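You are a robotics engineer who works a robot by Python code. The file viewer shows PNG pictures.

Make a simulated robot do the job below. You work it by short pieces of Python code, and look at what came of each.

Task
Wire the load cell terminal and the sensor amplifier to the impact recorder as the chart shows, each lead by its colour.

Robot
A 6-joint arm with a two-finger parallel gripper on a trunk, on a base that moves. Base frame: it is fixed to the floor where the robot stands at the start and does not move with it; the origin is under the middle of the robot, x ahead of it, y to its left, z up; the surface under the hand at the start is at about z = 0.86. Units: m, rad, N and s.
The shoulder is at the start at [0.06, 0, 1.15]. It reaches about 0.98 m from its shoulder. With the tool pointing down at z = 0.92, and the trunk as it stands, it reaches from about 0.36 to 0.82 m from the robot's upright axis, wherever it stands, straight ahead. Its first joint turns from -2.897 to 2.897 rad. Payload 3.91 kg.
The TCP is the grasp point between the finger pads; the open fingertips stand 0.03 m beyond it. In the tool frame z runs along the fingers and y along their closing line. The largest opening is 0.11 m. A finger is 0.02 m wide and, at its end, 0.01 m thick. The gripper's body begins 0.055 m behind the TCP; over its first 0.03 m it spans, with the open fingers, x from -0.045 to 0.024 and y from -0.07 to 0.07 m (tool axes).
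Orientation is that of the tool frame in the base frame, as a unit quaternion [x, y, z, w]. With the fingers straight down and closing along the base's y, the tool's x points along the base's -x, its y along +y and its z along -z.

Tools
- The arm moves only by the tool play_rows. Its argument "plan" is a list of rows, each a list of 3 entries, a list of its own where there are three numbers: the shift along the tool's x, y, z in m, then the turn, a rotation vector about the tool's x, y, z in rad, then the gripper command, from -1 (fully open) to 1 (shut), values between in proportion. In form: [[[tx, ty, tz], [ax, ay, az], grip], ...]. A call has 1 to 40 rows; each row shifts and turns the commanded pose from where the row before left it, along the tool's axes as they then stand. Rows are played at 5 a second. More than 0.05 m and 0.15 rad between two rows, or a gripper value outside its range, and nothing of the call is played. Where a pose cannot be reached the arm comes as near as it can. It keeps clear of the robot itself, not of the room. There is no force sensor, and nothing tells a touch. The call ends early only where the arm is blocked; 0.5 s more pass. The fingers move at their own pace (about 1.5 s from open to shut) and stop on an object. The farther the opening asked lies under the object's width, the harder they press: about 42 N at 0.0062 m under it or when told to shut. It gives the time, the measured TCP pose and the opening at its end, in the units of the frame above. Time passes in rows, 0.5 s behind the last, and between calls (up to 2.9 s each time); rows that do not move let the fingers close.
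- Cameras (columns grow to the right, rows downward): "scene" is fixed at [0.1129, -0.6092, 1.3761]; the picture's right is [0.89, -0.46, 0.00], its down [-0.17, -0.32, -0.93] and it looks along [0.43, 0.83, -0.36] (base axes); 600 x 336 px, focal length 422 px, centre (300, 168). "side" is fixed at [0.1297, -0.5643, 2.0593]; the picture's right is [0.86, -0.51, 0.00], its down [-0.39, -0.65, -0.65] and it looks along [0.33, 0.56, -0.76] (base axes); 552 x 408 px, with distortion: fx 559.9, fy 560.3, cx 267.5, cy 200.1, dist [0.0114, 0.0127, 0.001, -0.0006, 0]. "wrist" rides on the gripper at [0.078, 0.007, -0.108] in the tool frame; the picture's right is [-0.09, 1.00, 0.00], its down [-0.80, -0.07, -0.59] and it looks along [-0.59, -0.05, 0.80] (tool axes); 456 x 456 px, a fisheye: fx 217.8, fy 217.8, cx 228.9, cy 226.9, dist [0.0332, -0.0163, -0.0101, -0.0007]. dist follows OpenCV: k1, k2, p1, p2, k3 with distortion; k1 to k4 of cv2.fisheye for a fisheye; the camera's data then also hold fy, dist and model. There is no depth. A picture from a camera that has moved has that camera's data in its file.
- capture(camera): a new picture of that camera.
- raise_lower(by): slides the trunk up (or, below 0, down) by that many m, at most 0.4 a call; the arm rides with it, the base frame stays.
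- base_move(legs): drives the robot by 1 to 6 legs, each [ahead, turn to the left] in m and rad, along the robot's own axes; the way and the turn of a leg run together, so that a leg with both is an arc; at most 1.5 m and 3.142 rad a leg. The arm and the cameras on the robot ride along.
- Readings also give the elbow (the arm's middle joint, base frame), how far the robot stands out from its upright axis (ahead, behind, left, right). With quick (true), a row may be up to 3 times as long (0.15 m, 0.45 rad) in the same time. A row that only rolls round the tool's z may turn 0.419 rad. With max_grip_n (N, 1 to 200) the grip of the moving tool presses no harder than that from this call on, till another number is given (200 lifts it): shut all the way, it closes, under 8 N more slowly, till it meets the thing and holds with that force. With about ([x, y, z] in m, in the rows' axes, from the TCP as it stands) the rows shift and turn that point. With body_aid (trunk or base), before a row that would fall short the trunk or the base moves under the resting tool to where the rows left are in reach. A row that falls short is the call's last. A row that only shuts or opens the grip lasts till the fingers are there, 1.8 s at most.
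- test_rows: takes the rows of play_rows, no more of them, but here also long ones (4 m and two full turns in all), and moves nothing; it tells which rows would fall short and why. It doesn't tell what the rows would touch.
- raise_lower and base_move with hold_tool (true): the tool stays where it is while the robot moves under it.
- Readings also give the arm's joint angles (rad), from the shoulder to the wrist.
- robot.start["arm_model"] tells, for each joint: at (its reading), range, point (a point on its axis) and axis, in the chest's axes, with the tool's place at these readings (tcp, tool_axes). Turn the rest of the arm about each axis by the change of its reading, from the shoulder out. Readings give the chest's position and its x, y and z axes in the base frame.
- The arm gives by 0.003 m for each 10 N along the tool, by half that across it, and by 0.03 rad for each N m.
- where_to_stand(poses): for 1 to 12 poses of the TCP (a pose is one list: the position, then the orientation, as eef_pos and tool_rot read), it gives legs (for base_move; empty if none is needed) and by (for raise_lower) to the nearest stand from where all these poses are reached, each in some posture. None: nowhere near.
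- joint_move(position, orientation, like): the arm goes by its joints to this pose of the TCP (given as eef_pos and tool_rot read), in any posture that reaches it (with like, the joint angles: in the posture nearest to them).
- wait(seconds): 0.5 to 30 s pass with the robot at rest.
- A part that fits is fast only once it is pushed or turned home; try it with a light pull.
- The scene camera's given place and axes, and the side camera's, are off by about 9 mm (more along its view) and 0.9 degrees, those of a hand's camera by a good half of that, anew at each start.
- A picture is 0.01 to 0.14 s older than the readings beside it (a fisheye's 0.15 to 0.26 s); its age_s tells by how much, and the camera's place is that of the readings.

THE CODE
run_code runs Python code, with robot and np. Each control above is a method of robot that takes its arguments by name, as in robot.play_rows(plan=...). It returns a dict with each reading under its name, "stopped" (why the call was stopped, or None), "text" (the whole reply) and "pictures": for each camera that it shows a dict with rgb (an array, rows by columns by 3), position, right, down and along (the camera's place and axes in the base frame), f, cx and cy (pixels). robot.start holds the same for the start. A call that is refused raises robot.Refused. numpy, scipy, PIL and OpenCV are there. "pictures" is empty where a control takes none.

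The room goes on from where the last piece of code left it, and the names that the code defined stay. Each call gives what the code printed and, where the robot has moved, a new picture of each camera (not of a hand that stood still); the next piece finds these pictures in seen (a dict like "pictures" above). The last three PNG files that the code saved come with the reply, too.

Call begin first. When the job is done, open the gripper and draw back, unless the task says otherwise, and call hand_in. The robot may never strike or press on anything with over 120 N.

Request:
begin()

```text
The code runs in /workdir/runs/start0.
time: 0.0
eef_pos: [0.4268, 0.0456, 1.249]
tool_rot: [0.0, 1.0, 0.0, 0.0]
gripper_width: 0.1101
joint angles: [-0.122, -0.066, 0.0, 2.005, 0.0, 1.203, 0.124]
elbow: [0.0705, 0.0028, 1.551]
trunk travel left (down, up): [-0.575, 0.035]
robot x, y, heading: [0.0001, -0.0009, 0.0]
stands out: [0.472, 0.26, 0.265, 0.263]
chest position: [-0.0011, -0.0005, 1.1503]
chest axes: [[1.0, 0.0, 0.0], [0.0, 1.0, 0.0], [0.0, 0.0, 1.0]]
at 0 s; pictures: scene, wrist, side
```

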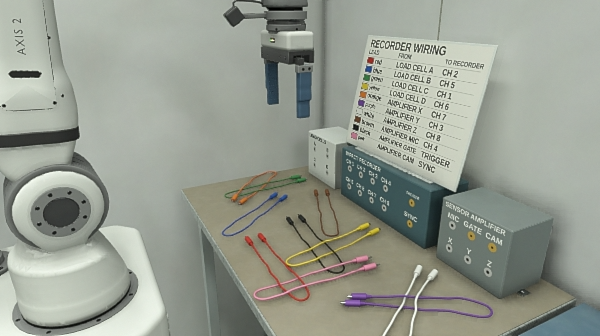

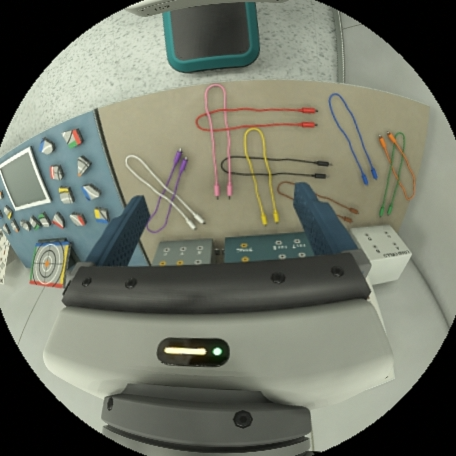

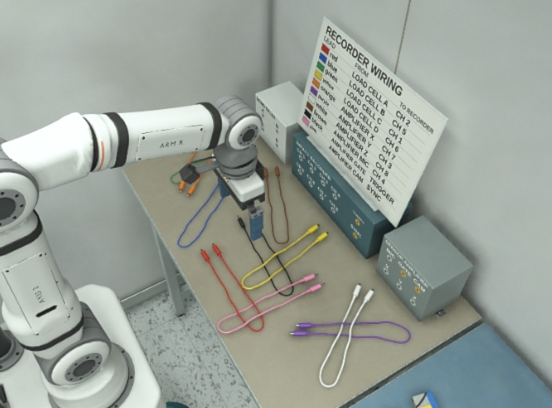

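```python
import cv2, json
from PIL import Image
s=robot.start
for k,v in s.items():
    if k!='pictures': print(k, v)
for k,p in s['pictures'].items():
    print(k,{kk:(vv if kk!='rgb' else vv.shape) for kk,vv in p.items()})
def up(img,name,box=None,sc=3):
    im=Image.fromarray(np.asarray(img).astype(np.uint8))
    if box: im=im.crop(box)
    im=im.resize((int(im.width*sc),int(im.height*sc)),Image.LANCZOS)
    im.save(name)
up(s['pictures']['scene']['rgb'],'a.png',(290,20,600,310),4)
up(s['pictures']['side']['rgb'],'b.png',(150,0,500,408),3)
up(s['pictures']['wrist']['rgb'],'c.png',(100,60,456,300),4)
```

```text
stopped None
text time: 0.0
eef_pos: [0.4268, 0.0456, 1.249]
tool_rot: [0.0, 1.0, 0.0, 0.0]
gripper_width: 0.1101
joint angles: [-0.122, -0.066, 0.0, 2.005, 0.0, 1.203, 0.124]
elbow: [0.0705, 0.0028, 1.551]
trunk travel left (down, up): [-0.575, 0.035]
robot x, y, heading: [0.0001, -0.0009, 0.0]
stands out: [0.472, 0.26, 0.265, 0.263]
chest position: [-0.0011, -0.0005, 1.1503]
chest axes: [[1.0, 0.0, 0.0], [0.0, 1.0, 0.0], [0.0, 0.0, 1.0]]
time 0.0
eef_pos [0.4268, 0.0456, 1.249]
tool_rot [0.0, 1.0, 0.0, 0.0]
gripper_width 0.1101
joint angles [-0.122, -0.066, 0.0, 2.005, 0.0, 1.203, 0.124]
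elbow [0.0705, 0.0028, 1.551]
trunk travel left (down, up) [-0.575, 0.035]
robot x, y, heading [0.0001, -0.0009, 0.0]
stands out [0.472, 0.26, 0.265, 0.263]
chest position [-0.0011, -0.0005, 1.1503]
chest axes [[1.0, 0.0, 0.0], [0.0, 1.0, 0.0], [0.0, 0.0, 1.0]]
arm_model {'at': [-0.12305, -0.06702, 0.0, 2.00556, 0.0, 1.20323, 0.12305], 'range': [[-2.86234, 2.86234], [-1.46608, 2.05949], [0.0, 0.0], [0.03491, 2.56563], [-2.86234, 2.86234], [-2.00713, 2.00713], [-3.00197, 3.00197]], 'point': [[0.06, 0.0, -0.1598], [0.0599, 0.0, 0.0002], [0.052, -0.001, 0.1199], [0.0708, 0.0013, 0.4018], [0.1939, 0.0165, 0.3945], [0.4269, 0.0453, 0.3041], [0.4269, 0.0453, 0.2341]], 'axis': [[0.0, 0.0, -1.0], [-0.1227, 0.9924, 0.0], [0.0, 0.0, 0.0], [-0.1227, 0.9924, 0.0], [0.9261, 0.1145, -0.3594], [-0.1227, 0.9924, 0.0], [-0.0001, 0.0, -1.0]], 'slides': [False, False, False, False, False, False, False], 'tcp': [0.4269, 0.0453, 0.0991], 'tool_axes': [[-1.0, 0.0001, 0.0001], [0.0001, 1.0, 0.0], [-0.0001, 0.0, -1.0]]}
scene {'position': array([ 0.1129, -0.6092,  1.3761]), 'right': array([ 0.886 , -0.4637,  0.    ]), 'down': array([-0.1689, -0.3228, -0.9313]), 'along': array([ 0.4318,  0.8251, -0.3643]), 'f': 421.8, 'cx': 300.0, 'cy': 168.0, 'age_s': 0.017, 'rgb': (336, 600, 3)}
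wrist {'position': array([0.3498, 0.0525, 1.3575]), 'right': array([8.840e-02, 9.961e-01, 9.000e-04]), 'down': array([ 0.8014, -0.0717,  0.5938]), 'along': array([ 0.5915, -0.0519, -0.8046]), 'f': 217.8, 'cx': 228.9, 'cy': 226.9, 'fy': 217.8, 'dist': array([ 0.0332, -0.0163, -0.0101, -0.0007]), 'model': 'fisheye', 'age_s': 0.183, 'rgb': (456, 456, 3)}
side {'position': array([ 0.1297, -0.5643,  2.0593]), 'right': array([ 0.8584, -0.513 ,  0.    ]), 'down': array([-0.3905, -0.6534, -0.6485]), 'along': array([ 0.3327,  0.5567, -0.7612]), 'f': 559.9, 'cx': 267.5, 'cy': 200.1, 'fy': 560.3, 'dist': array([ 0.0114,  0.0127,  0.001 , -0.0006,  0.    ]), 'model': 'radial', 'age_s': 0.031, 'rgb': (408, 552, 3)}
at 0 s; pictures: a.png, b.png, c.png
```

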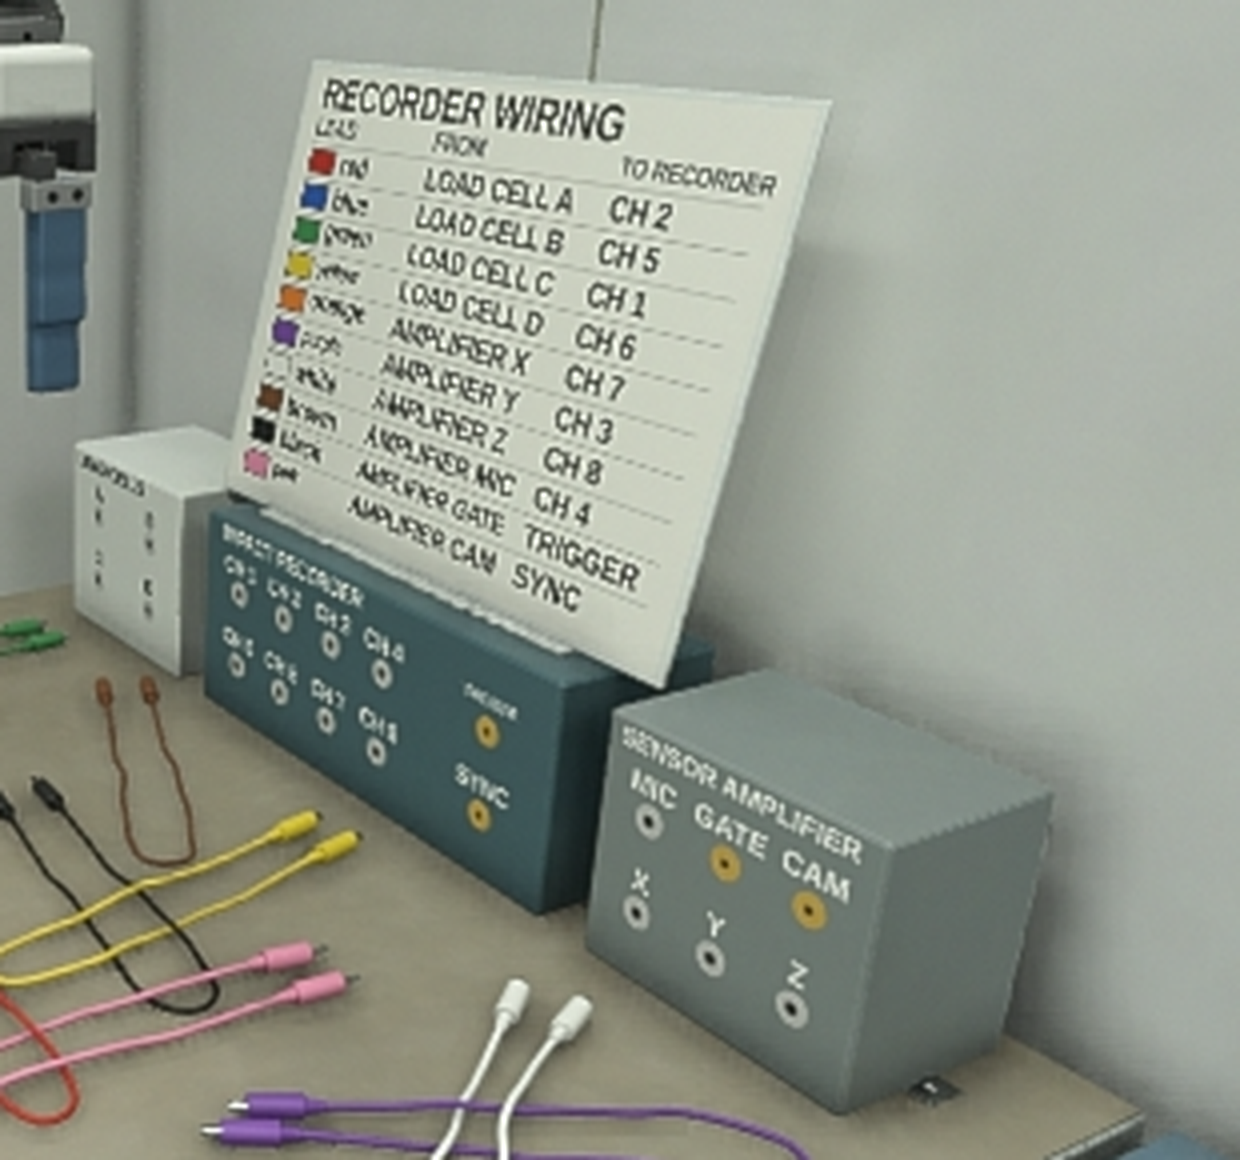

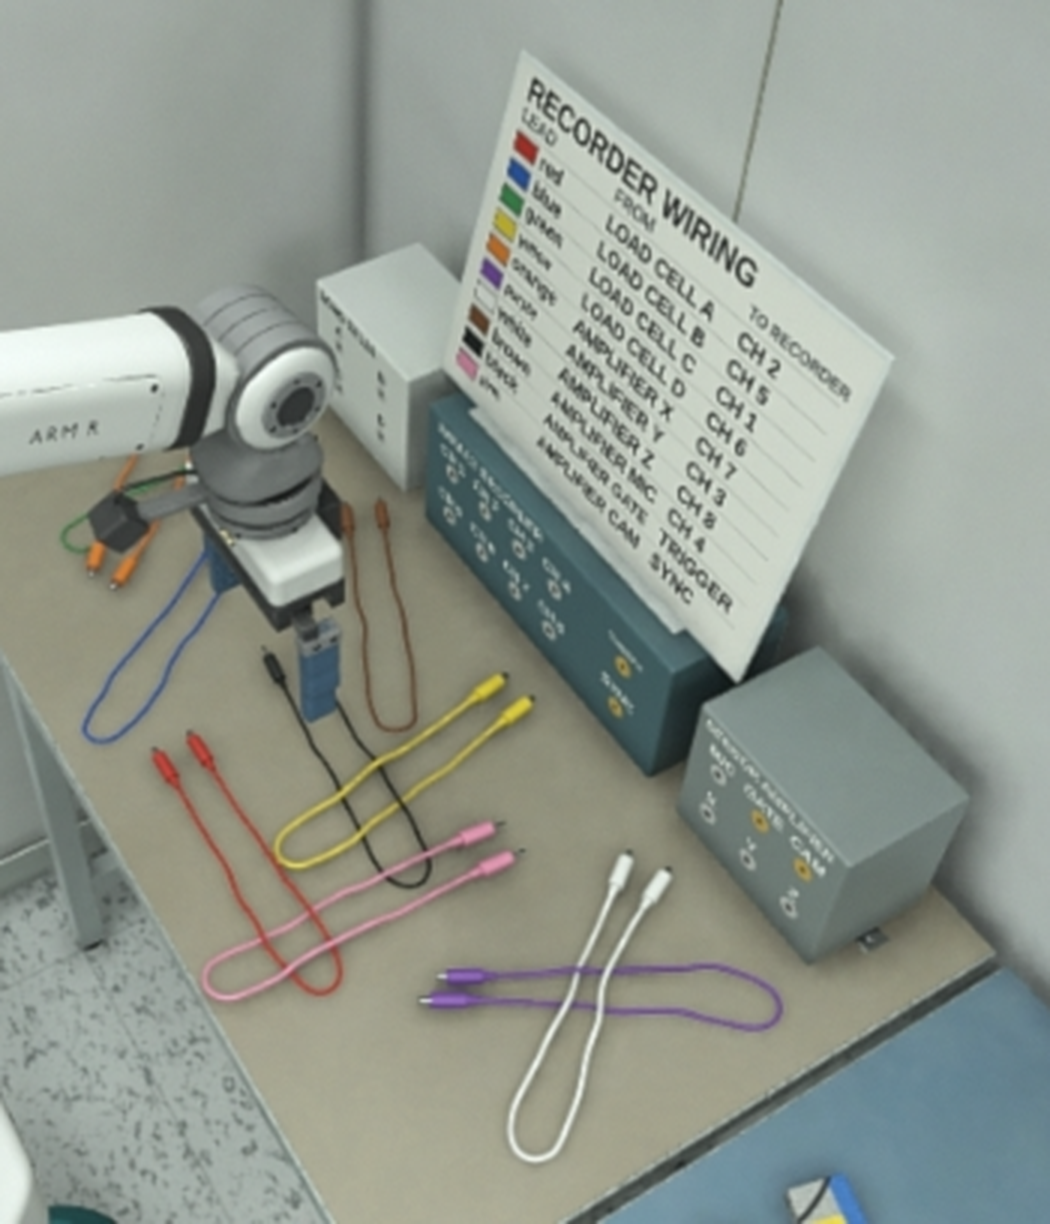

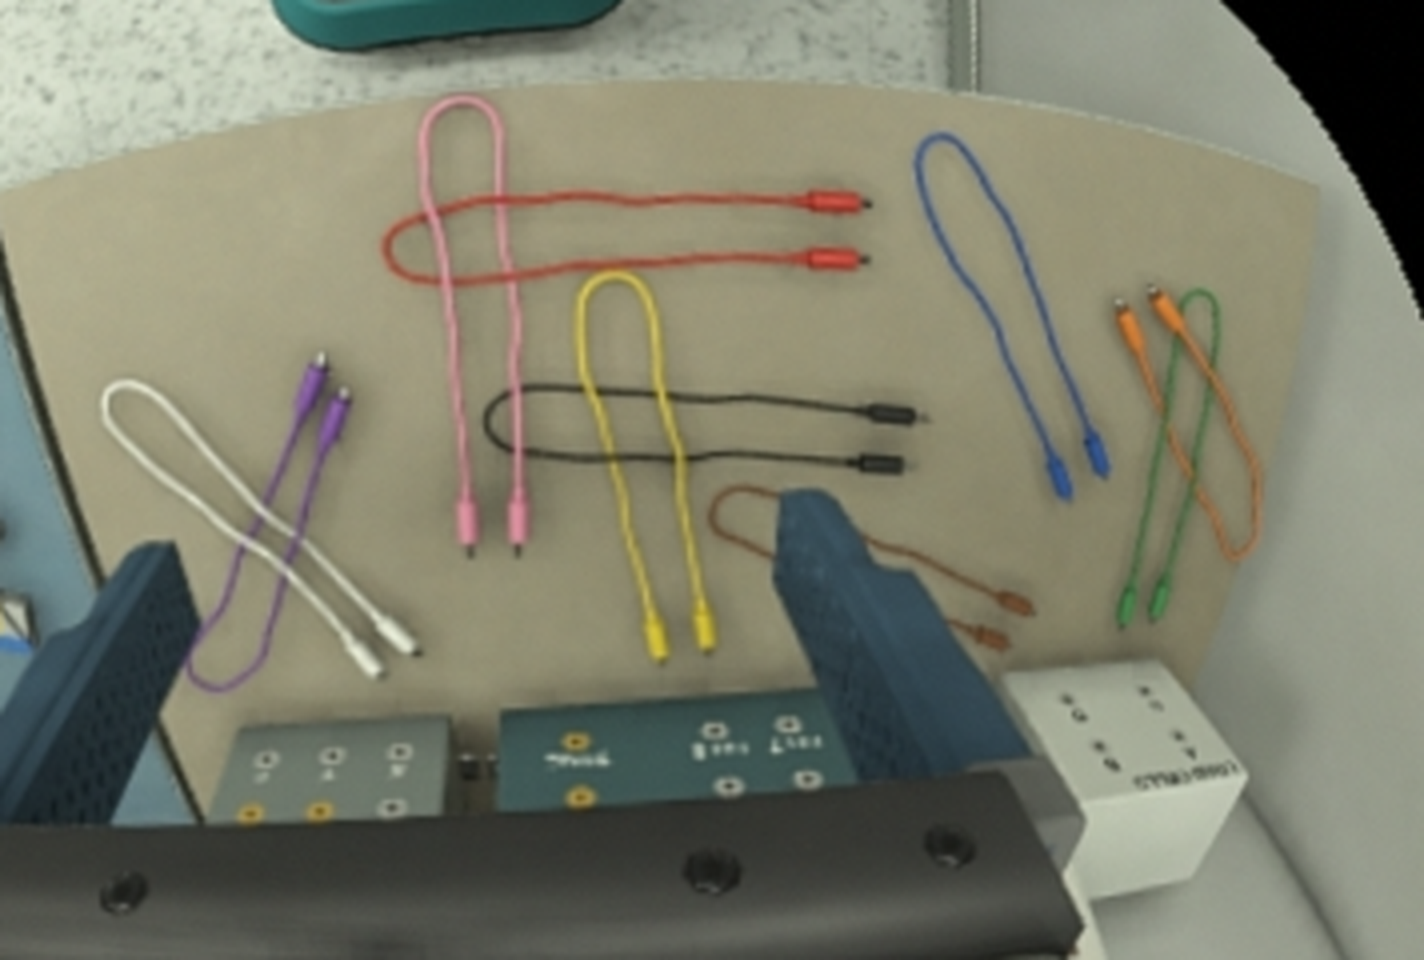

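```python
lib = r'''
import numpy as np, cv2, time, pickle
from PIL import Image, ImageDraw
from scipy.spatial.transform import Rotation as Rot
from scipy.optimize import least_squares
np.set_printoptions(precision=4,suppress=True,linewidth=160)
def nrm(v):
    v=np.asarray(v,float); return v/np.linalg.norm(v)
def camR(p): 
    R=np.stack([p['right'],p['down'],p['along']],1)
    u,_,vt=np.linalg.svd(R); return u@vt
def proj_c(p,Xc):
    Xc=np.atleast_2d(Xc)
    m=p.get('model',None)
    if m=='fisheye':
        r=np.hypot(Xc[:,0],Xc[:,1])+1e-12; th=np.arctan2(r,Xc[:,2]); k=p['dist']
        td=th*(1+k[0]*th**2+k[1]*th**4+k[2]*th**6+k[3]*th**8)
        return np.stack([p['f']*td*Xc[:,0]/r+p['cx'],p['fy']*td*Xc[:,1]/r+p['cy']],1)
    x=Xc[:,0]/Xc[:,2]; y=Xc[:,1]/Xc[:,2]
    if m=='radial':
        k1,k2,p1,p2,k3=p['dist']; r2=x*x+y*y; s=1+k1*r2+k2*r2**2+k3*r2**3
        x,y=x*s+2*p1*x*y+p2*(r2+2*x*x), y*s+p1*(r2+2*y*y)+2*p2*x*y
    return np.stack([p['f']*x+p['cx'],p.get('fy',p['f'])*y+p['cy']],1)
def proj(p,X):
    X=np.asarray(X,float); o=proj_c(p,(np.atleast_2d(X)-p['position'])@camR(p))
    return o[0] if X.ndim==1 else o
def ray_c(p,uv):
    uv=np.atleast_2d(np.asarray(uv,float))
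    x=(uv[:,0]-p['cx'])/p['f']; y=(uv[:,1]-p['cy'])/p.get('fy',p['f'])
    m=p.get('model',None)
    if m=='fisheye':
        td=np.hypot(x,y)+1e-12; th=td.copy(); k=p['dist']
        for _ in range(20):
            f=th*(1+k[0]*th**2+k[1]*th**4+k[2]*th**6+k[3]*th**8)-td
            df=1+3*k[0]*th**2+5*k[1]*th**4+7*k[2]*th**6+9*k[3]*th**8
            th=th-f/df
        return np.stack([np.sin(th)*x/td,np.sin(th)*y/td,np.cos(th)],1)
    if m=='radial':
        k1,k2,p1,p2,k3=p['dist']; x0,y0=x.copy(),y.copy()
        for _ in range(10):
            r2=x*x+y*y; s=1+k1*r2+k2*r2**2+k3*r2**3
            x,y=(x0-2*p1*x*y-p2*(r2+2*x*x))/s,(y0-p1*(r2+2*y*y)-2*p2*x*y)/s
    d=np.stack([x,y,np.ones_like(x)],1); return d/np.linalg.norm(d,axis=1,keepdims=True)
def ray(p,uv):
    o=ray_c(p,uv)@camR(p).T
    return o[0] if np.asarray(uv).ndim==1 else o
def onplane(p,uv,z=None,ax=2):
    d=np.atleast_2d(ray(p,uv)); t=(z-p['position'][ax])/d[:,ax]; o=p['position']+d*t[:,None]
    return o[0] if np.asarray(uv).ndim==1 else o
def tri(obs):
    A=np.zeros((3,3)); b=np.zeros(3)
    for p,uv in obs:
        d=ray(p,uv); M=np.eye(3)-np.outer(d,d); A+=M; b+=M@p['position']
    X=np.linalg.solve(A,b); return X,[float(np.linalg.norm(proj(p,X)-uv).round(2)) for p,uv in obs]
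def up(img,name,box=None,sc=3):
    im=Image.fromarray(np.asarray(img).astype(np.uint8))
    if box: im=im.crop(box)
    im=im.resize((int(im.width*sc),int(im.height*sc)),Image.BICUBIC)
    if name: im.save(name)
    return im
def ortho(p,O,U,V,ur,vr,res=0.001):
    us=np.arange(ur[0],ur[1],res); vs=np.arange(vr[0],vr[1],res)
    uu,vv=np.meshgrid(us,vs)
    X=np.asarray(O)+uu.reshape(-1,1)*np.asarray(U)+vv.reshape(-1,1)*np.asarray(V)
    q=proj(p,X).astype(np.float32).reshape(len(vs),len(us),2)
    return cv2.remap(np.ascontiguousarray(p['rgb']).astype(np.uint8),q[...,0],q[...,1],cv2.INTER_CUBIC)
'''
open('lib.py','w').write(lib); exec(lib)
P=robot.start['pictures']
sc,sd,wr=P['scene'],P['side'],P['wrist']
def S(u,v): return np.array([290+u/4-.5,20+v/4-.5])
def D(u,v): return np.array([150+u/3-.5,v/3-.5])
def W(u,v): return np.array([100+u/4-.5,60+v/4-.5])
for n,a,b,c in [('sync',S(479,816),D(615,707),W(576,742)),('trig',S(487,732),D(623,665),W(581,797)),('ch8',S(376,752),D(549,630),W(714,730)),('ch7',S(326,721),D(514,590),W(788,724)),('X',S(637,913),D(708,813),W(399,751)),('Z',S(791,1009),D(789,907),W(266,760)),('A',S(99,518),D(338,351),W(1176,737)),('D',S(148,610),D(381,436),W(1066,699)),('pinkplug',S(288,958),D(477,835),W(517,521)),('yel',S(296,827),D(489,688),W(704,628))]:
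    print(n,tri([(sc,a),(sd,b),(wr,c)]))
for uv in [(0,190),(600,82),(1320,186),(1200,690)]: print(onplane(wr,W(*uv),0.86))
```

```text
sync (array([0.7672, 0.0646, 0.8859]), [2.7, 3.95, 2.27])
trig (array([0.768 , 0.0656, 0.9417]), [2.96, 4.35, 2.68])
ch8 (array([0.7704, 0.167 , 0.8814]), [2.25, 3.88, 2.51])
ch7 (array([0.7729, 0.2247, 0.8783]), [1.99, 3.67, 2.53])
X (array([ 0.7633, -0.0641,  0.8904]), [2.84, 4.57, 2.37])
Z (array([ 0.7613, -0.1655,  0.8933]), [3.35, 4.48, 2.03])
A (array([0.786 , 0.5641, 0.9185]), [1.38, 0.77, 1.47])
D (array([0.7845, 0.4785, 0.8645]), [1.37, 2.07, 1.85])
pinkplug (array([0.6061, 0.0349, 0.852 ]), [2.37, 3.96, 2.22])
yel (array([0.705 , 0.1625, 0.8448]), [2.07, 3.77, 2.37])
[ 0.3348 -0.2549  0.86  ]
[0.3371 0.0975 0.86  ]
[0.3373 0.6319 0.86  ]
[0.7936 0.6347 0.86  ]
at 0 s; pictures: none, as the robot has not moved
```

```python
lib2 = r'''
AM=robot.start['arm_model']
_at=np.array(AM['at']); _pt=np.array(AM['point']); _ax=np.array(AM['axis']); _rg=np.array(AM['range'])
_R0=np.array(AM['tool_axes']).T; _p0=np.array(AM['tcp']); JI=[0,1,3,4,5,6]
def fk(q,pts=False):
    R=np.eye(3); t=np.zeros(3); out={}
    for i in JI:
        out[i]=R@_pt[i]+t
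        Ri=Rot.from_rotvec(nrm(_ax[i])*(q[i]-_at[i])).as_matrix()
        t=R@(_pt[i]-Ri@_pt[i])+t; R=R@Ri
    return (R@_p0+t,R@_R0,out) if pts else (R@_p0+t,R@_R0)
def ik(p,R,chest,hd=0,q0=None):
    Rc=Rot.from_euler('z',hd).as_matrix(); pl=Rc.T@(np.asarray(p)-chest); Rl=Rc.T@R
    q0=np.array(_at if q0 is None else q0,float)
    def f(x):
        q=np.zeros(7); q[JI]=x; a,b=fk(q)
        return np.r_[a-pl,0.3*Rot.from_matrix(b@Rl.T).as_rotvec()]
    r=least_squares(f,np.clip(q0[JI],_rg[JI,0]+1e-4,_rg[JI,1]-1e-4),bounds=(_rg[JI,0],_rg[JI,1]))
    q=np.zeros(7); q[JI]=r.x; return q,np.linalg.norm(r.fun)
RD=np.diag([-1.,1,-1])
def TR(yaw=0,pitch=0,roll=0):
    # degrees; pitch>0: fingers lean forward; yaw about base z
    return Rot.from_euler('z',yaw,degrees=True).as_matrix()@Rot.from_euler('x',roll,degrees=True).as_matrix()@Rot.from_euler('y',-pitch,degrees=True).as_matrix()@RD
def yp(R):
    e=Rot.from_matrix(R@RD).as_euler('ZXY',degrees=True); return np.array([e[0],-e[2],e[1]])
def gw(w): return float(np.clip(1-2*w/0.11,-1,1))
class St: pass
if 'st' not in globals():
    st=St(); st.g=-1.0; st.r=robot.start
    st.p=np.array(st.r['eef_pos']); st.R=Rot.from_quat(st.r['tool_rot']).as_matrix(); st.cp=st.p.copy(); st.cR=st.R.copy()
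def upd(r):
    st.r=r; st.p=np.array(r['eef_pos']); st.R=Rot.from_quat(r['tool_rot']).as_matrix()
    if r.get('stopped'): print('STOPPED',r['stopped'])
    return r
def sync(): st.cp=st.p.copy(); st.cR=st.R.copy()
def show(): print('t',st.r['time'],'p',st.p,'ypr',yp(st.R).round(2),'w',st.r['gripper_width'],'q',st.r['joint angles'],'cmd-meas',((st.cp-st.p)*1000).round(1))
def mkrows(wps,p,R,g,step,rstep):
    rows=[]; poses=[]
    for w in wps:
        p1=np.asarray(w[0],float); R1=R if w[1] is None else w[1]
        stp=w[2] if len(w)>2 else step
        rv=Rot.from_matrix(R.T@R1).as_rotvec()
        n=max(1,int(np.ceil(max(np.linalg.norm(p1-p)/stp,np.linalg.norm(rv)/rstep)-1e-6)))
        pa,Ra=p,R
        for i in range(1,n+1):
            pn=pa+(p1-pa)*i/n; Rn=Ra@Rot.from_rotvec(rv*i/n).as_matrix()
            rows.append([[float(x) for x in R.T@(pn-p)],[float(x) for x in Rot.from_matrix(R.T@Rn).as_rotvec()],float(g)])
            p,R=pn,Rn; poses.append((p,R))
    return rows,poses
'''
open('lib2.py','w').write(lib2); exec(lib2)
up(wr['rgb'],'a.png',(0,0,456,200),3)
up(sd['rgb'],'b.png',(0,150,300,408),3)
up(sc['rgb'],'c.png',(0,0,330,336),3)
for uv in [(100,285),(115,292),(168,400),(10,320)]:
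    print([onplane(sd,uv,z) for z in (0.8,0.85,0.9)])
print(tri([(sd,(108,288)),(sc,(130,226))]))
print(onplane(wr,[(167,65),(252,60),(210,70)],0.25))
```

```text
[array([0.1553, 0.3313, 0.8   ]), array([0.1543, 0.2958, 0.85  ]), array([0.1533, 0.2602, 0.9   ])]
[array([0.1813, 0.2912, 0.8   ]), array([0.1792, 0.2573, 0.85  ]), array([0.1772, 0.2233, 0.9   ])]
[array([ 0.1828, -0.0371,  0.8   ]), array([ 0.1807, -0.058 ,  0.85  ]), array([ 0.1786, -0.0789,  0.9   ])]
[array([-0.0708,  0.3494,  0.8   ]), array([-0.0629,  0.3132,  0.85  ]), array([-0.0549,  0.2769,  0.9   ])]
(array([0.1603, 0.1969, 0.9658]), [2.08, 2.43])
[[ 0.1948 -0.2252  0.25  ]
 [ 0.2217  0.1717  0.25  ]
 [ 0.2558 -0.0262  0.25  ]]
at 0 s; pictures: a.png, b.png, c.png
```

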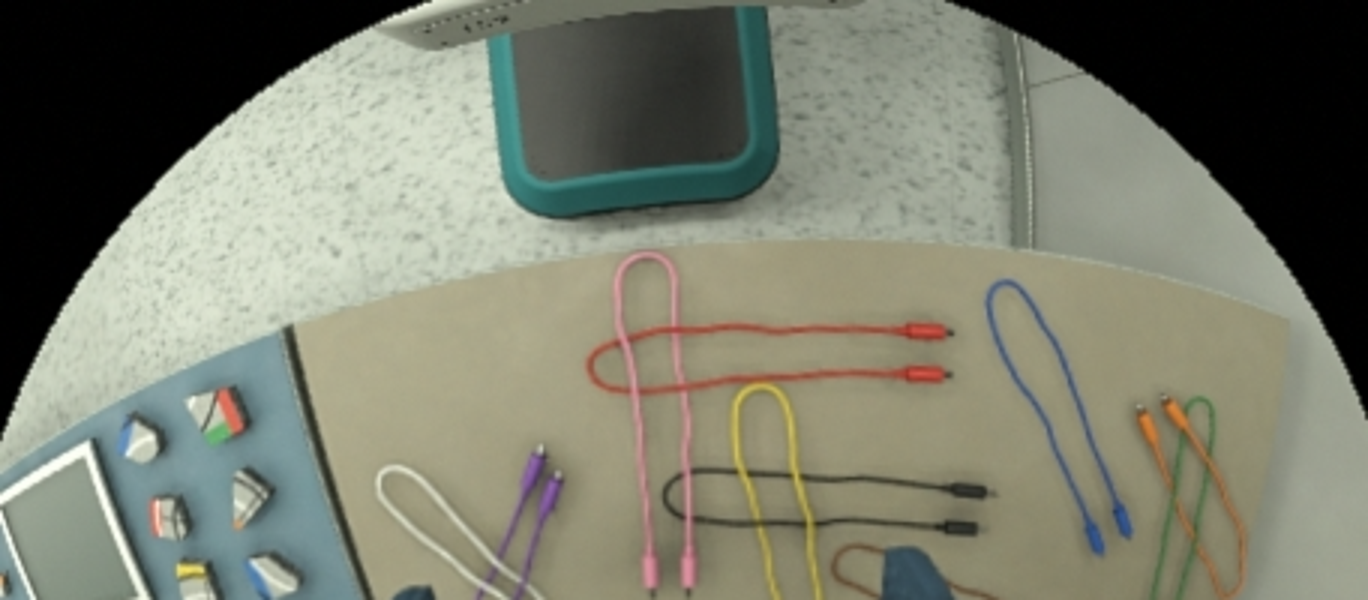

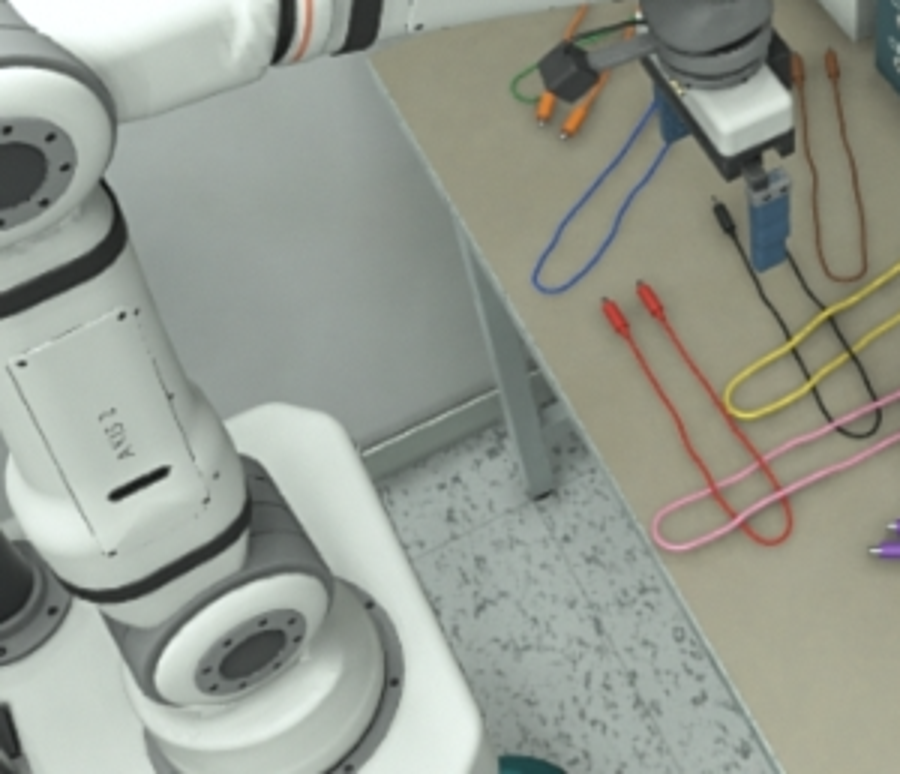

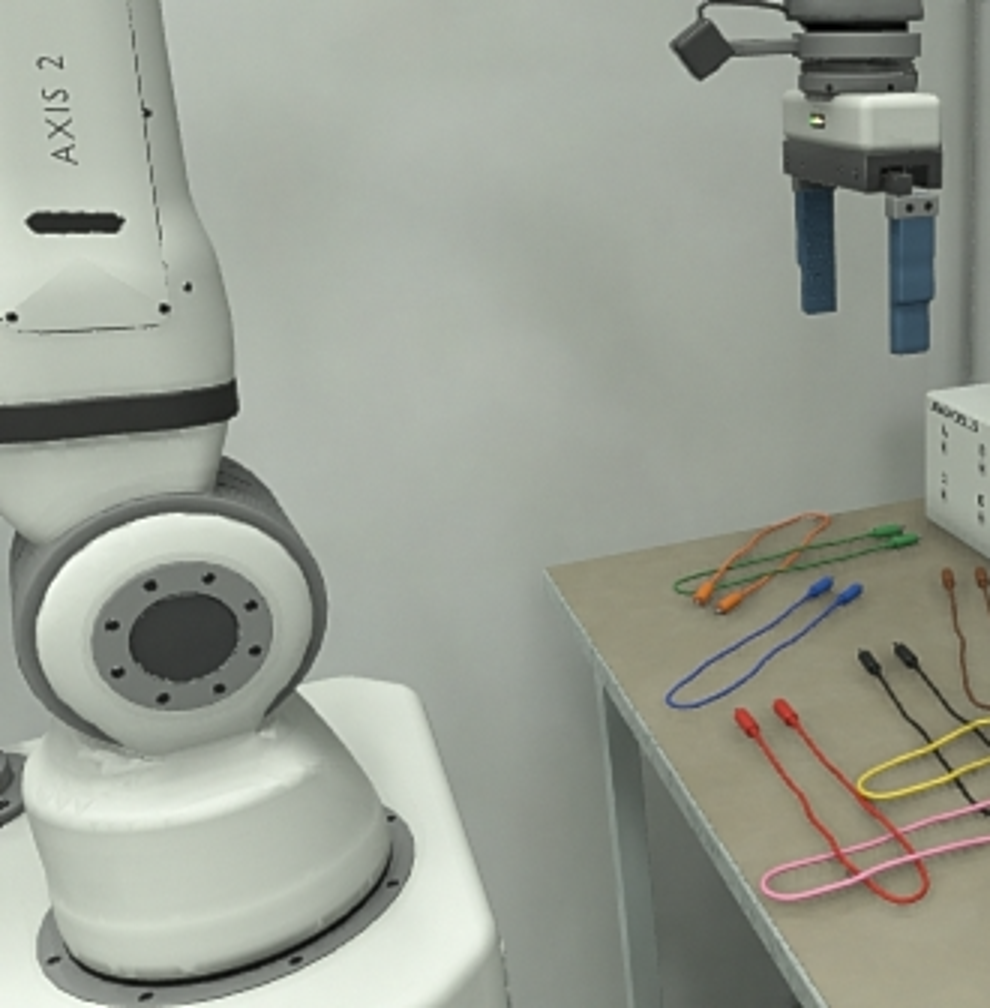

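```python
plugs0={'red':((800,202),(862,203)),'black':((868,412),(915,416)),'blue':((1055,460),(1066,497)),'green':((1130,592),(1123,624)),'orange':((1134,345),(1121,305)),'brown':((1000,598),(1030,609)),'yellow':((703,608),(708,648)),'pink':((517,500),(517,543)),'white':((385,622),(415,650)),'purple':((308,398),(320,365))}
poses=[]
for k,(a,b) in plugs0.items():
    A=onplane(wr,W(*a),0.86);B=onplane(wr,W(*b),0.86); yaw=np.degrees(np.arctan2(*(B-A)[1::-1]))
    print(k,(A+B)/2,round(yaw),np.linalg.norm(B-A).round(3)); poses.append((k,(A+B)/2+[0,0,0.02],TR(yaw,30)))
for k,y in [('A',.565),('CH1',.33),('ch8',.167),('sync',.065),('Z',-.165)]:
    poses.append((k,np.array([0.74,y,0.91]),TR(0,30)))
for h in (1.15,1.0,0.9):
    print('h',h)
    for k,p,R in poses:
        best=None
        for j7 in (0,2,-2):
            q0=_at.copy(); q0[6]=j7
            q,e=ik(p,R,np.array([0,0.2,h]),0,q0)
            if best is None or e<best[1]-1e-5: best=(q,e)
        print('  ',k,best[0].round(2),round(best[1],4))
```

```text
red [0.4064 0.2248 0.86  ] 91 0.037
black [0.5381 0.2716 0.86  ] 85 0.033
blue [0.5852 0.4102 0.86  ] 30 0.033
green [0.6983 0.5072 0.86  ] 6 0.031
orange [0.4711 0.4446 0.86  ] -148 0.032
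brown [0.6876 0.3954 0.86  ] 69 0.032
yellow [0.6916 0.1539 0.86  ] 8 0.034
pink [0.5992 0.0304 0.86  ] -5 0.031
white [ 0.6795 -0.0582  0.86  ] 34 0.03
purple [ 0.4929 -0.0813  0.86  ] 150 0.022
h 1.15
   red [ 0.22  0.73  0.    2.35  1.22  0.54 -3.  ] 0.0012
   black [ 0.06  0.82  0.    2.    1.09  0.6  -2.55] 0.0
   blue [-0.35  0.81  0.    2.02 -0.39 -0.22  0.23] 0.0
   green [-0.5   1.01  0.    1.48 -0.89  0.25  1.22] 0.0
   orange [-0.51  0.96  0.    1.62  0.04  1.09  3.  ] 0.0303
   brown [-0.17  0.99  0.    1.54  0.98  0.55 -1.87] 0.0
   yellow [ 0.11  0.89  0.    1.79 -1.21 -0.13  0.98] 0.0
   pink [ 0.35  0.81  0.    2.02 -0.59 -0.24  0.35] 0.0
   white [ 0.53  1.03  0.    1.45  0.89  0.62 -1.85] 0.0
   purple [0.59 1.02 0.   1.46 0.01 1.18 3.  ] 0.0265
   A [-0.56  1.11  0.    1.16 -0.59  0.5   1.04] 0.0
   CH1 [-0.22  0.92  0.    1.58 -0.72  0.17  0.91] 0.0
   ch8 [ 0.06  0.9   0.    1.64  0.33  0.09 -0.37] 0.0
   sync [ 0.23  0.92  0.    1.58  0.73  0.17 -0.92] 0.0
   Z [ 0.56  1.11  0.    1.16  0.59  0.5  -1.04] 0.0
h 1.0
   red [ 0.22  0.3   0.    2.37  0.78  0.77 -2.46] 0.0
   black [ 0.06  0.49  0.    2.02  0.79  0.78 -2.16] 0.0
   blue [-0.35  0.48  0.    2.04  0.7   0.13 -0.84] 0.0
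   green [-0.5   0.76  0.    1.5  -0.47  0.43  0.78] 0.0
   orange [-0.51  0.69  0.    1.63  0.02  1.34  3.  ] 0.0322
   brown [-0.17  0.73  0.    1.56  0.73  0.7  -1.56] 0.0
   yellow [ 0.11  0.6   0.    1.81  0.52  0.25 -0.73] 0.0
   pink [ 0.35  0.48  0.    2.04  0.86  0.17 -1.09] 0.0
   white [ 0.53  0.78  0.    1.46  0.69  0.79 -1.6 ] 0.0
   purple [ 0.59  0.77  0.    1.47 -0.    1.42  3.  ] 0.0266
   A [-0.56  0.9   0.    1.14 -0.43  0.7   0.84] 0.0
   CH1 [-0.22  0.67  0.    1.57 -0.29  0.4   0.46] 0.0
   ch8 [ 0.06  0.65  0.    1.62  0.08  0.35 -0.13] 0.0
   sync [ 0.23  0.68  0.    1.57  0.29  0.4  -0.47] 0.0
   Z [ 0.56  0.9   0.    1.14  0.43  0.7  -0.84] 0.0
h 0.9
   red [ 0.22  0.08  0.    2.28  0.62  1.   -2.2 ] 0.0
   black [ 0.06  0.32  0.    1.95  0.65  0.97 -1.95] 0.0
   blue [-0.35  0.31  0.    1.97  0.24  0.36 -0.38] 0.0
   green [-0.5   0.64  0.    1.42 -0.34  0.62  0.63] 0.0
   orange [-0.51  0.56  0.    1.56  0.01  1.54  3.  ] 0.0329
   brown [-0.17  0.61  0.    1.48  0.6   0.86 -1.39] 0.0
   yellow [ 0.11  0.46  0.    1.73  0.29  0.46 -0.48] 0.0
   pink [ 0.35  0.31  0.    1.96  0.36  0.38 -0.57] 0.0
   white [ 0.53  0.66  0.    1.39  0.59  0.94 -1.45] 0.0
   purple [ 0.59  0.65  0.    1.4  -0.02  1.61  3.  ] 0.0261
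   A [-0.56  0.81  0.    1.02 -0.35  0.88  0.73] 0.0
   CH1 [-0.22  0.56  0.    1.48 -0.19  0.6   0.35] 0.0
   ch8 [ 0.06  0.53  0.    1.53  0.05  0.56 -0.09] 0.0
   sync [ 0.23  0.56  0.    1.47  0.2   0.61 -0.37] 0.0
   Z [ 0.56  0.81  0.    1.02  0.35  0.88 -0.73] 0.0
at 0 s; pictures: none, as the robot has not moved
```

```python
r=upd(robot.base_move(legs=[[0,-1.5708]])); print(r['text'])
```

```text
time: 4.8
eef_pos: [0.0665, -0.4257, 1.249]
tool_rot: [0.704, 0.71, 0.0, 0.0]
gripper_width: 0.1101
joint angles: [-0.12, -0.068, 0.0, 2.005, 0.0, 1.204, 0.12]
elbow: [0.0198, -0.0714, 1.5505]
trunk travel left (down, up): [-0.575, 0.035]
robot x, y, heading: [0.0141, -0.0005, -1.56]
stands out: [0.472, 0.26, 0.266, 0.263]
chest position: [0.0176, 0.0003, 1.1493]
chest axes: [[0.0077, -1.0, -0.0004], [1.0, 0.0077, -0.0002], [0.0002, -0.0004, 1.0]]
at 5 s; pictures: scene, wrist, side
```

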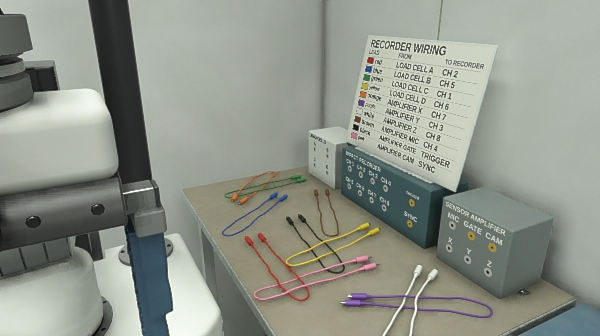

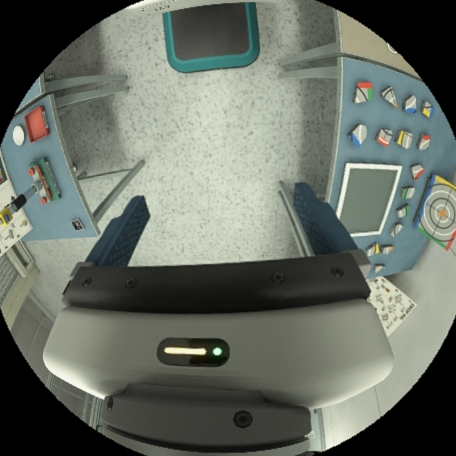

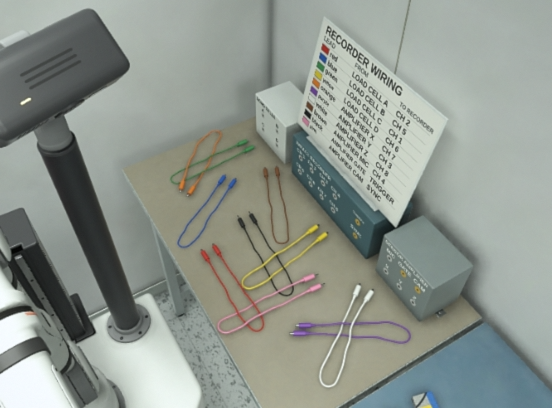

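```python
sd_clear=seen['side']; sc_clear=seen['scene']
r=upd(robot.base_move(legs=[[-0.2,0]])); print(r['text'])
hd=r['robot x, y, heading'][2]
r=upd(robot.base_move(legs=[[0,-hd]])); print(r['text'])
up(sd_clear['rgb'],'a.png',(120,80,440,400),4)
```

```text
time: 6.7
eef_pos: [0.0659, -0.2354, 1.2487]
tool_rot: [0.703, 0.711, 0.0, 0.0]
gripper_width: 0.1101
joint angles: [-0.12, -0.068, 0.0, 2.007, 0.0, 1.203, 0.12]
elbow: [0.0154, 0.1239, 1.5532]
trunk travel left (down, up): [-0.575, 0.035]
robot x, y, heading: [0.0144, 0.1935, -1.558]
stands out: [0.473, 0.26, 0.265, 0.263]
chest position: [0.0155, 0.1928, 1.1496]
chest axes: [[0.0123, -0.9999, -0.0007], [0.9999, 0.0123, 0.0], [0.0, -0.0007, 1.0]]
time: 11.5
eef_pos: [0.4414, 0.2247, 1.2492]
tool_rot: [0.001, 1.0, 0.001, -0.001]
gripper_width: 0.1101
joint angles: [-0.12, -0.068, 0.0, 2.005, 0.0, 1.204, 0.12]
elbow: [0.0893, 0.1846, 1.5523]
trunk travel left (down, up): [-0.575, 0.035]
robot x, y, heading: [0.0166, 0.1847, -0.005]
stands out: [0.472, 0.26, 0.266, 0.263]
chest position: [0.0153, 0.1832, 1.1497]
chest axes: [[1.0, -0.0035, -0.0002], [0.0035, 1.0, -0.0001], [0.0002, 0.0001, 1.0]]
at 11 s; pictures: scene, wrist, side, a.png
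```

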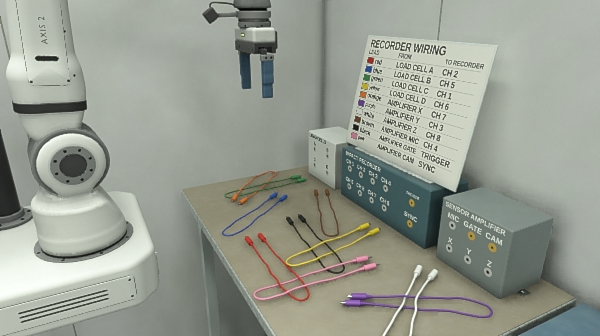

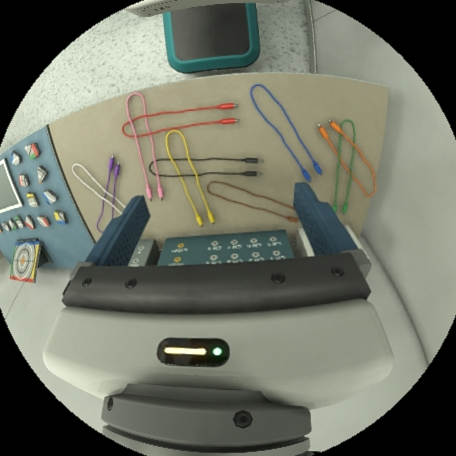

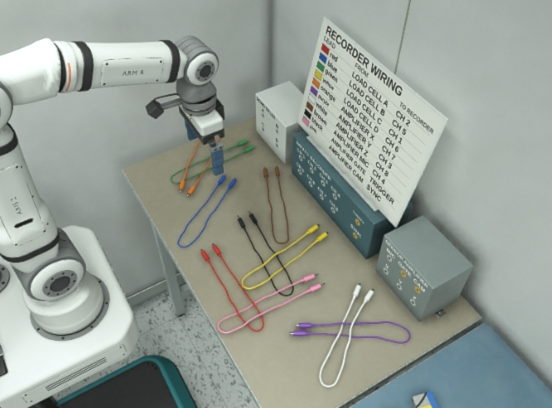

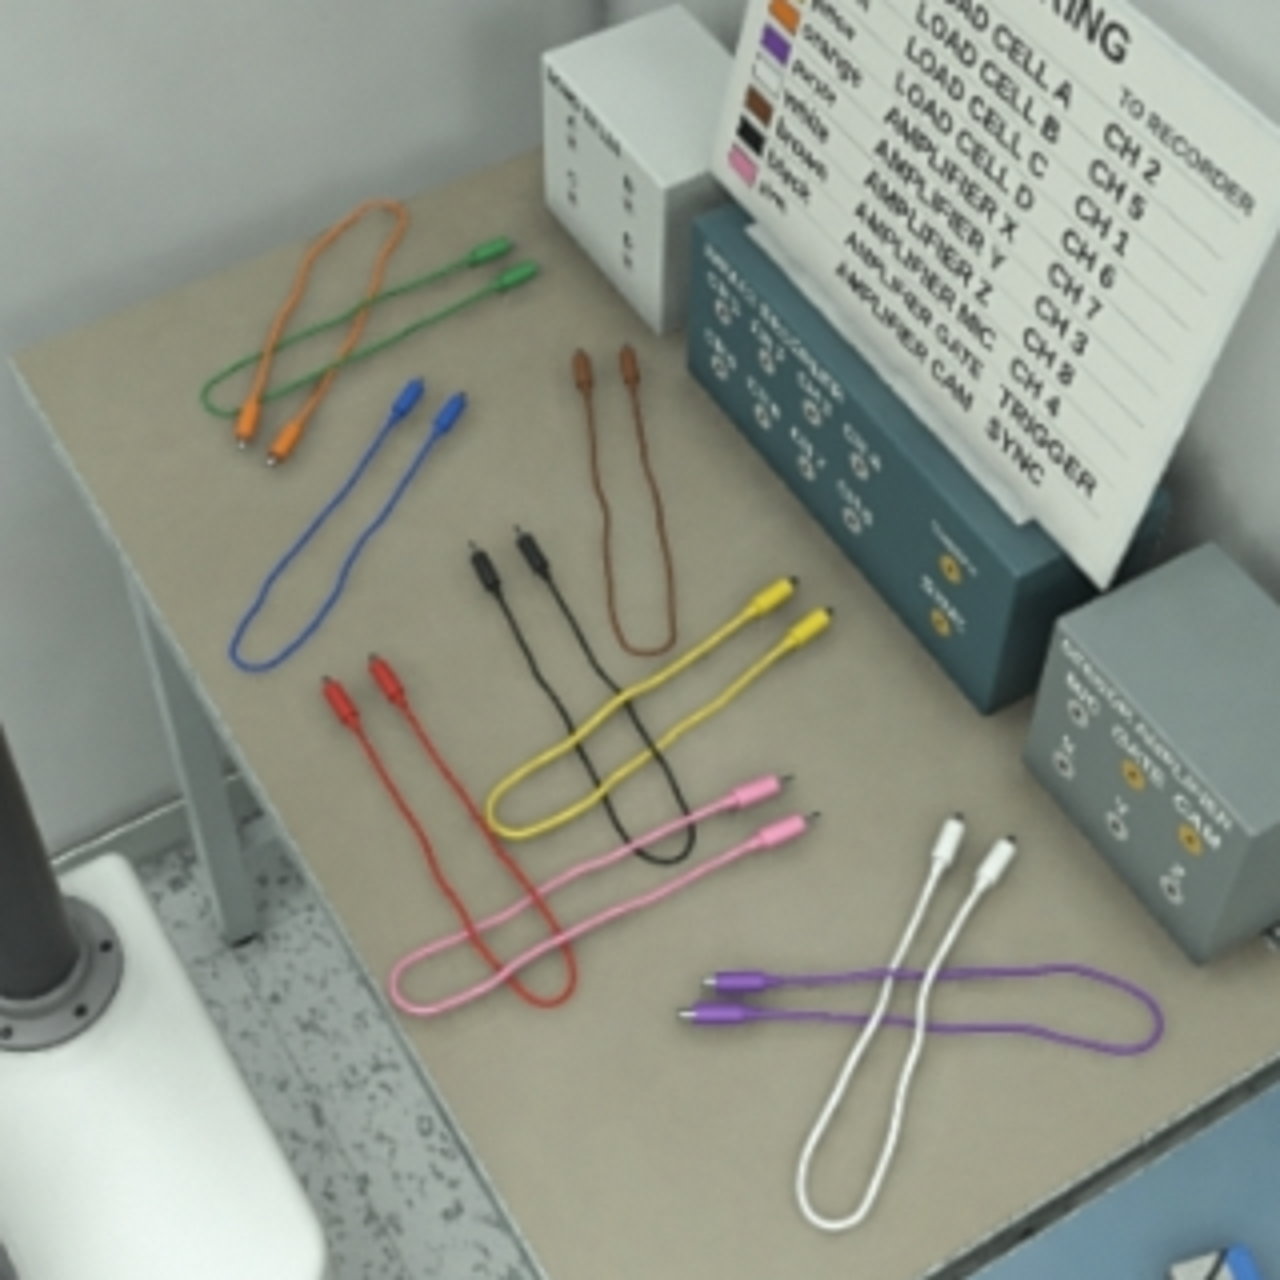

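```python
r=upd(robot.raise_lower(by=-0.25,hold_tool=True)); print(r['text']); sync()
lib3 = r'''
def play(rows,**kw):
    r=None
    for i in range(0,len(rows),40):
        r=upd(robot.play_rows(plan=rows[i:i+40],**kw))
        if r.get('stopped'): break
    return r
def go(*wps,g=None,step=0.03,rstep=0.12,hold=0,test=True,**kw):
    if g is not None: st.g=g
    rows,poses=mkrows(wps,st.cp,st.cR,st.g,step,rstep)
    rows+= [[[0,0,0],[0,0,0],float(st.g)]]*hold
    r=play(rows,**kw)
    st.cp,st.cR=poses[-1]
    if r.get('stopped'):
        print(r['text']); sync(); raise RuntimeError('stopped: '+str(r['stopped']))
    return r
def grip(g,n=1,**kw):
    st.g=g; return play([[[0,0,0],[0,0,0],float(g)]]*n,**kw)
def cap(c='wrist'):
    r=robot.capture(camera=c); p=r['pictures'][c]
    if 'eef_pos' in r: upd(r)
    p['tp']=st.p.copy(); p['tR']=st.R.copy(); p['w']=st.r['gripper_width']; p['cp']=st.cp.copy(); p['cR']=st.cR.copy(); p['q']=st.r['joint angles']
    return p
'''
open('lib3.py','w').write(lib3); exec(lib3)
r=go(([0.56,0.2,1.10],TR(0,30))); print(r['text']); show(); print(r['pictures'].keys())
r=robot.capture(camera='wrist'); print(r['text']); print(r.keys())
p=r['pictures']['wrist']; print({k:v for k,v in p.items() if k!='rgb'})
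print(st.R.T@(p['position']-st.p)); print(st.R.T@camR(p))
```

```text
time: 15.7
eef_pos: [0.4423, 0.226, 1.2515]
tool_rot: [0.001, 1.0, 0.001, -0.001]
gripper_width: 0.1101
joint angles: [-0.12, -0.017, 0.0, 1.264, 0.0, 1.897, 0.122]
elbow: [0.1065, 0.1848, 1.3009]
trunk travel left (down, up): [-0.325, 0.285]
robot x, y, heading: [0.0165, 0.1846, -0.005]
stands out: [0.472, 0.26, 0.266, 0.263]
chest position: [0.0158, 0.1828, 0.9005]
chest axes: [[1.0, -0.0032, -0.0002], [0.0032, 1.0, -0.0001], [0.0002, 0.0001, 1.0]]
time: 17.5
eef_pos: [0.558, 0.1996, 1.0961]
tool_rot: [0.0, 0.966, -0.003, 0.258]
gripper_width: 0.1101
joint angles: [-0.052, -0.068, 0.0, 1.817, -0.038, 0.869, 0.066]
elbow: [0.0865, 0.184, 1.3]
joints allow a turn about the tool's z of: [2.967, -2.967]
trunk travel left (down, up): [-0.325, 0.285]
robot x, y, heading: [0.0165, 0.1846, -0.005]
stands out: [0.567, 0.26, 0.265, 0.263]
chest position: [0.0157, 0.1828, 0.9007]
chest axes: [[1.0, -0.0032, -0.0001], [0.0032, 1.0, 0.0], [0.0001, 0.0, 1.0]]
t 17.5 p [0.558  0.1996 1.0961] ypr [-0.09 29.91 -0.33] w 0.1101 q [-0.052, -0.068, 0.0, 1.817, -0.038, 0.869, 0.066] cmd-meas [2.  0.4 3.9]
dict_keys([])
taken
dict_keys(['stopped', 'text', 'taken', 'pictures'])
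{'position': array([0.4363, 0.2073, 1.1513]), 'right': array([0.0788, 0.9961, 0.0407]), 'down': array([ 0.3956, -0.0687,  0.9158]), 'along': array([ 0.9151, -0.0561, -0.3995]), 'f': 217.8, 'cx': 228.9, 'cy': 226.9, 'fy': 217.8, 'dist': array([ 0.0332, -0.0163, -0.0101, -0.0007]), 'model': 'fisheye', 'age_s': 0.195}
[ 0.078   0.0072 -0.1086]
[[-0.0901 -0.7995 -0.5939]
 [ 0.9959 -0.0734 -0.0523]
 [-0.0017 -0.5962  0.8028]]
at 17 s; pictures: scene, wrist, side
```

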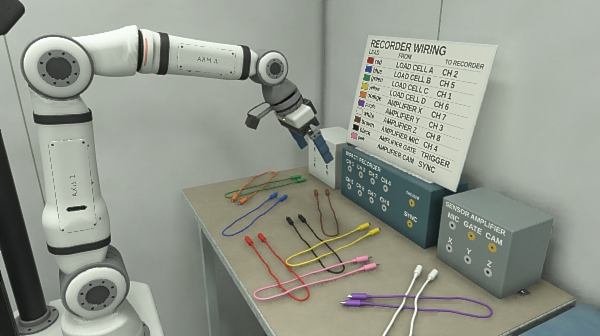

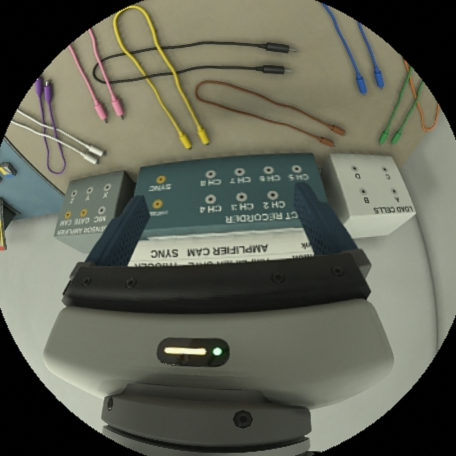

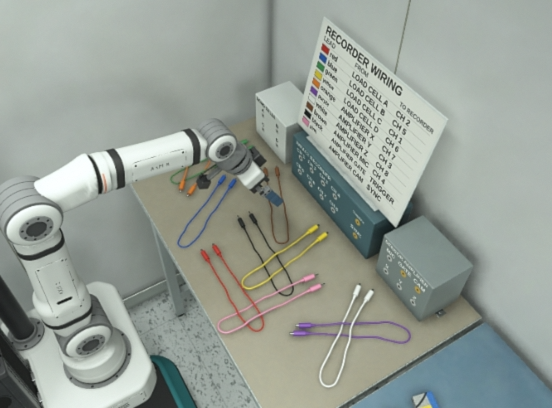

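```python
cal=[]
def shot(p,R):
    go((p,R),hold=2); show(); c=cap(); cal.append(c); return c
cal.append(cap())
shot([0.62,0.25,1.0],TR(0,30))
shot([0.68,0.25,0.97],TR(0,30))
shot([0.68,0.10,0.97],TR(0,30))
shot([0.68,-0.11,0.97],TR(0,30))
def sheet(ims,name,cols=3,sc=1,box=None,flip=False):
    L=[]
    for a in ims:
        a=a['rgb'] if isinstance(a,dict) else a
        im=up(a,None,box,sc)
        L.append(im.rotate(180) if flip else im)
    w=max(i.width for i in L);h=max(i.height for i in L); rows=(len(L)+cols-1)//cols
    S_=Image.new('RGB',(w*cols,h*rows))
    for i,im in enumerate(L): S_.paste(im,((i%cols)*w,(i//cols)*h))
    S_.save(name)
sheet(cal[1:],'a.png',2,1.7,(0,0,456,300))
```

```text
t 19.0 p [0.6202 0.2504 0.9945] ypr [-0.17 30.13 -0.19] w 0.1101 q [-0.159, 0.145, 0.0, 1.852, -0.14, 0.63, 0.25] cmd-meas [-0.2 -0.4  5.5]
t 20.2 p [0.6799 0.2501 0.9677] ypr [-0.09 30.02 -0.33] w 0.1101 q [-0.138, 0.305, 0.0, 1.71, -0.127, 0.609, 0.222] cmd-meas [ 0.1 -0.1  2.3]
t 21.9 p [0.6798 0.1011 0.9658] ypr [-0.06 30.02 -0.22] w 0.1101 q [0.157, 0.309, 0.0, 1.707, 0.133, 0.611, -0.246] cmd-meas [ 0.2 -1.1  4.2]
t 23.9 p [ 0.6788 -0.1129  0.9691] ypr [-0.06 29.91 -0.22] w 0.1101 q [0.527, 0.483, 0.0, 1.436, 0.361, 0.789, -0.73] cmd-meas [1.2 2.9 0.9]
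at 24 s; pictures: scene, wrist, side, a.png
```

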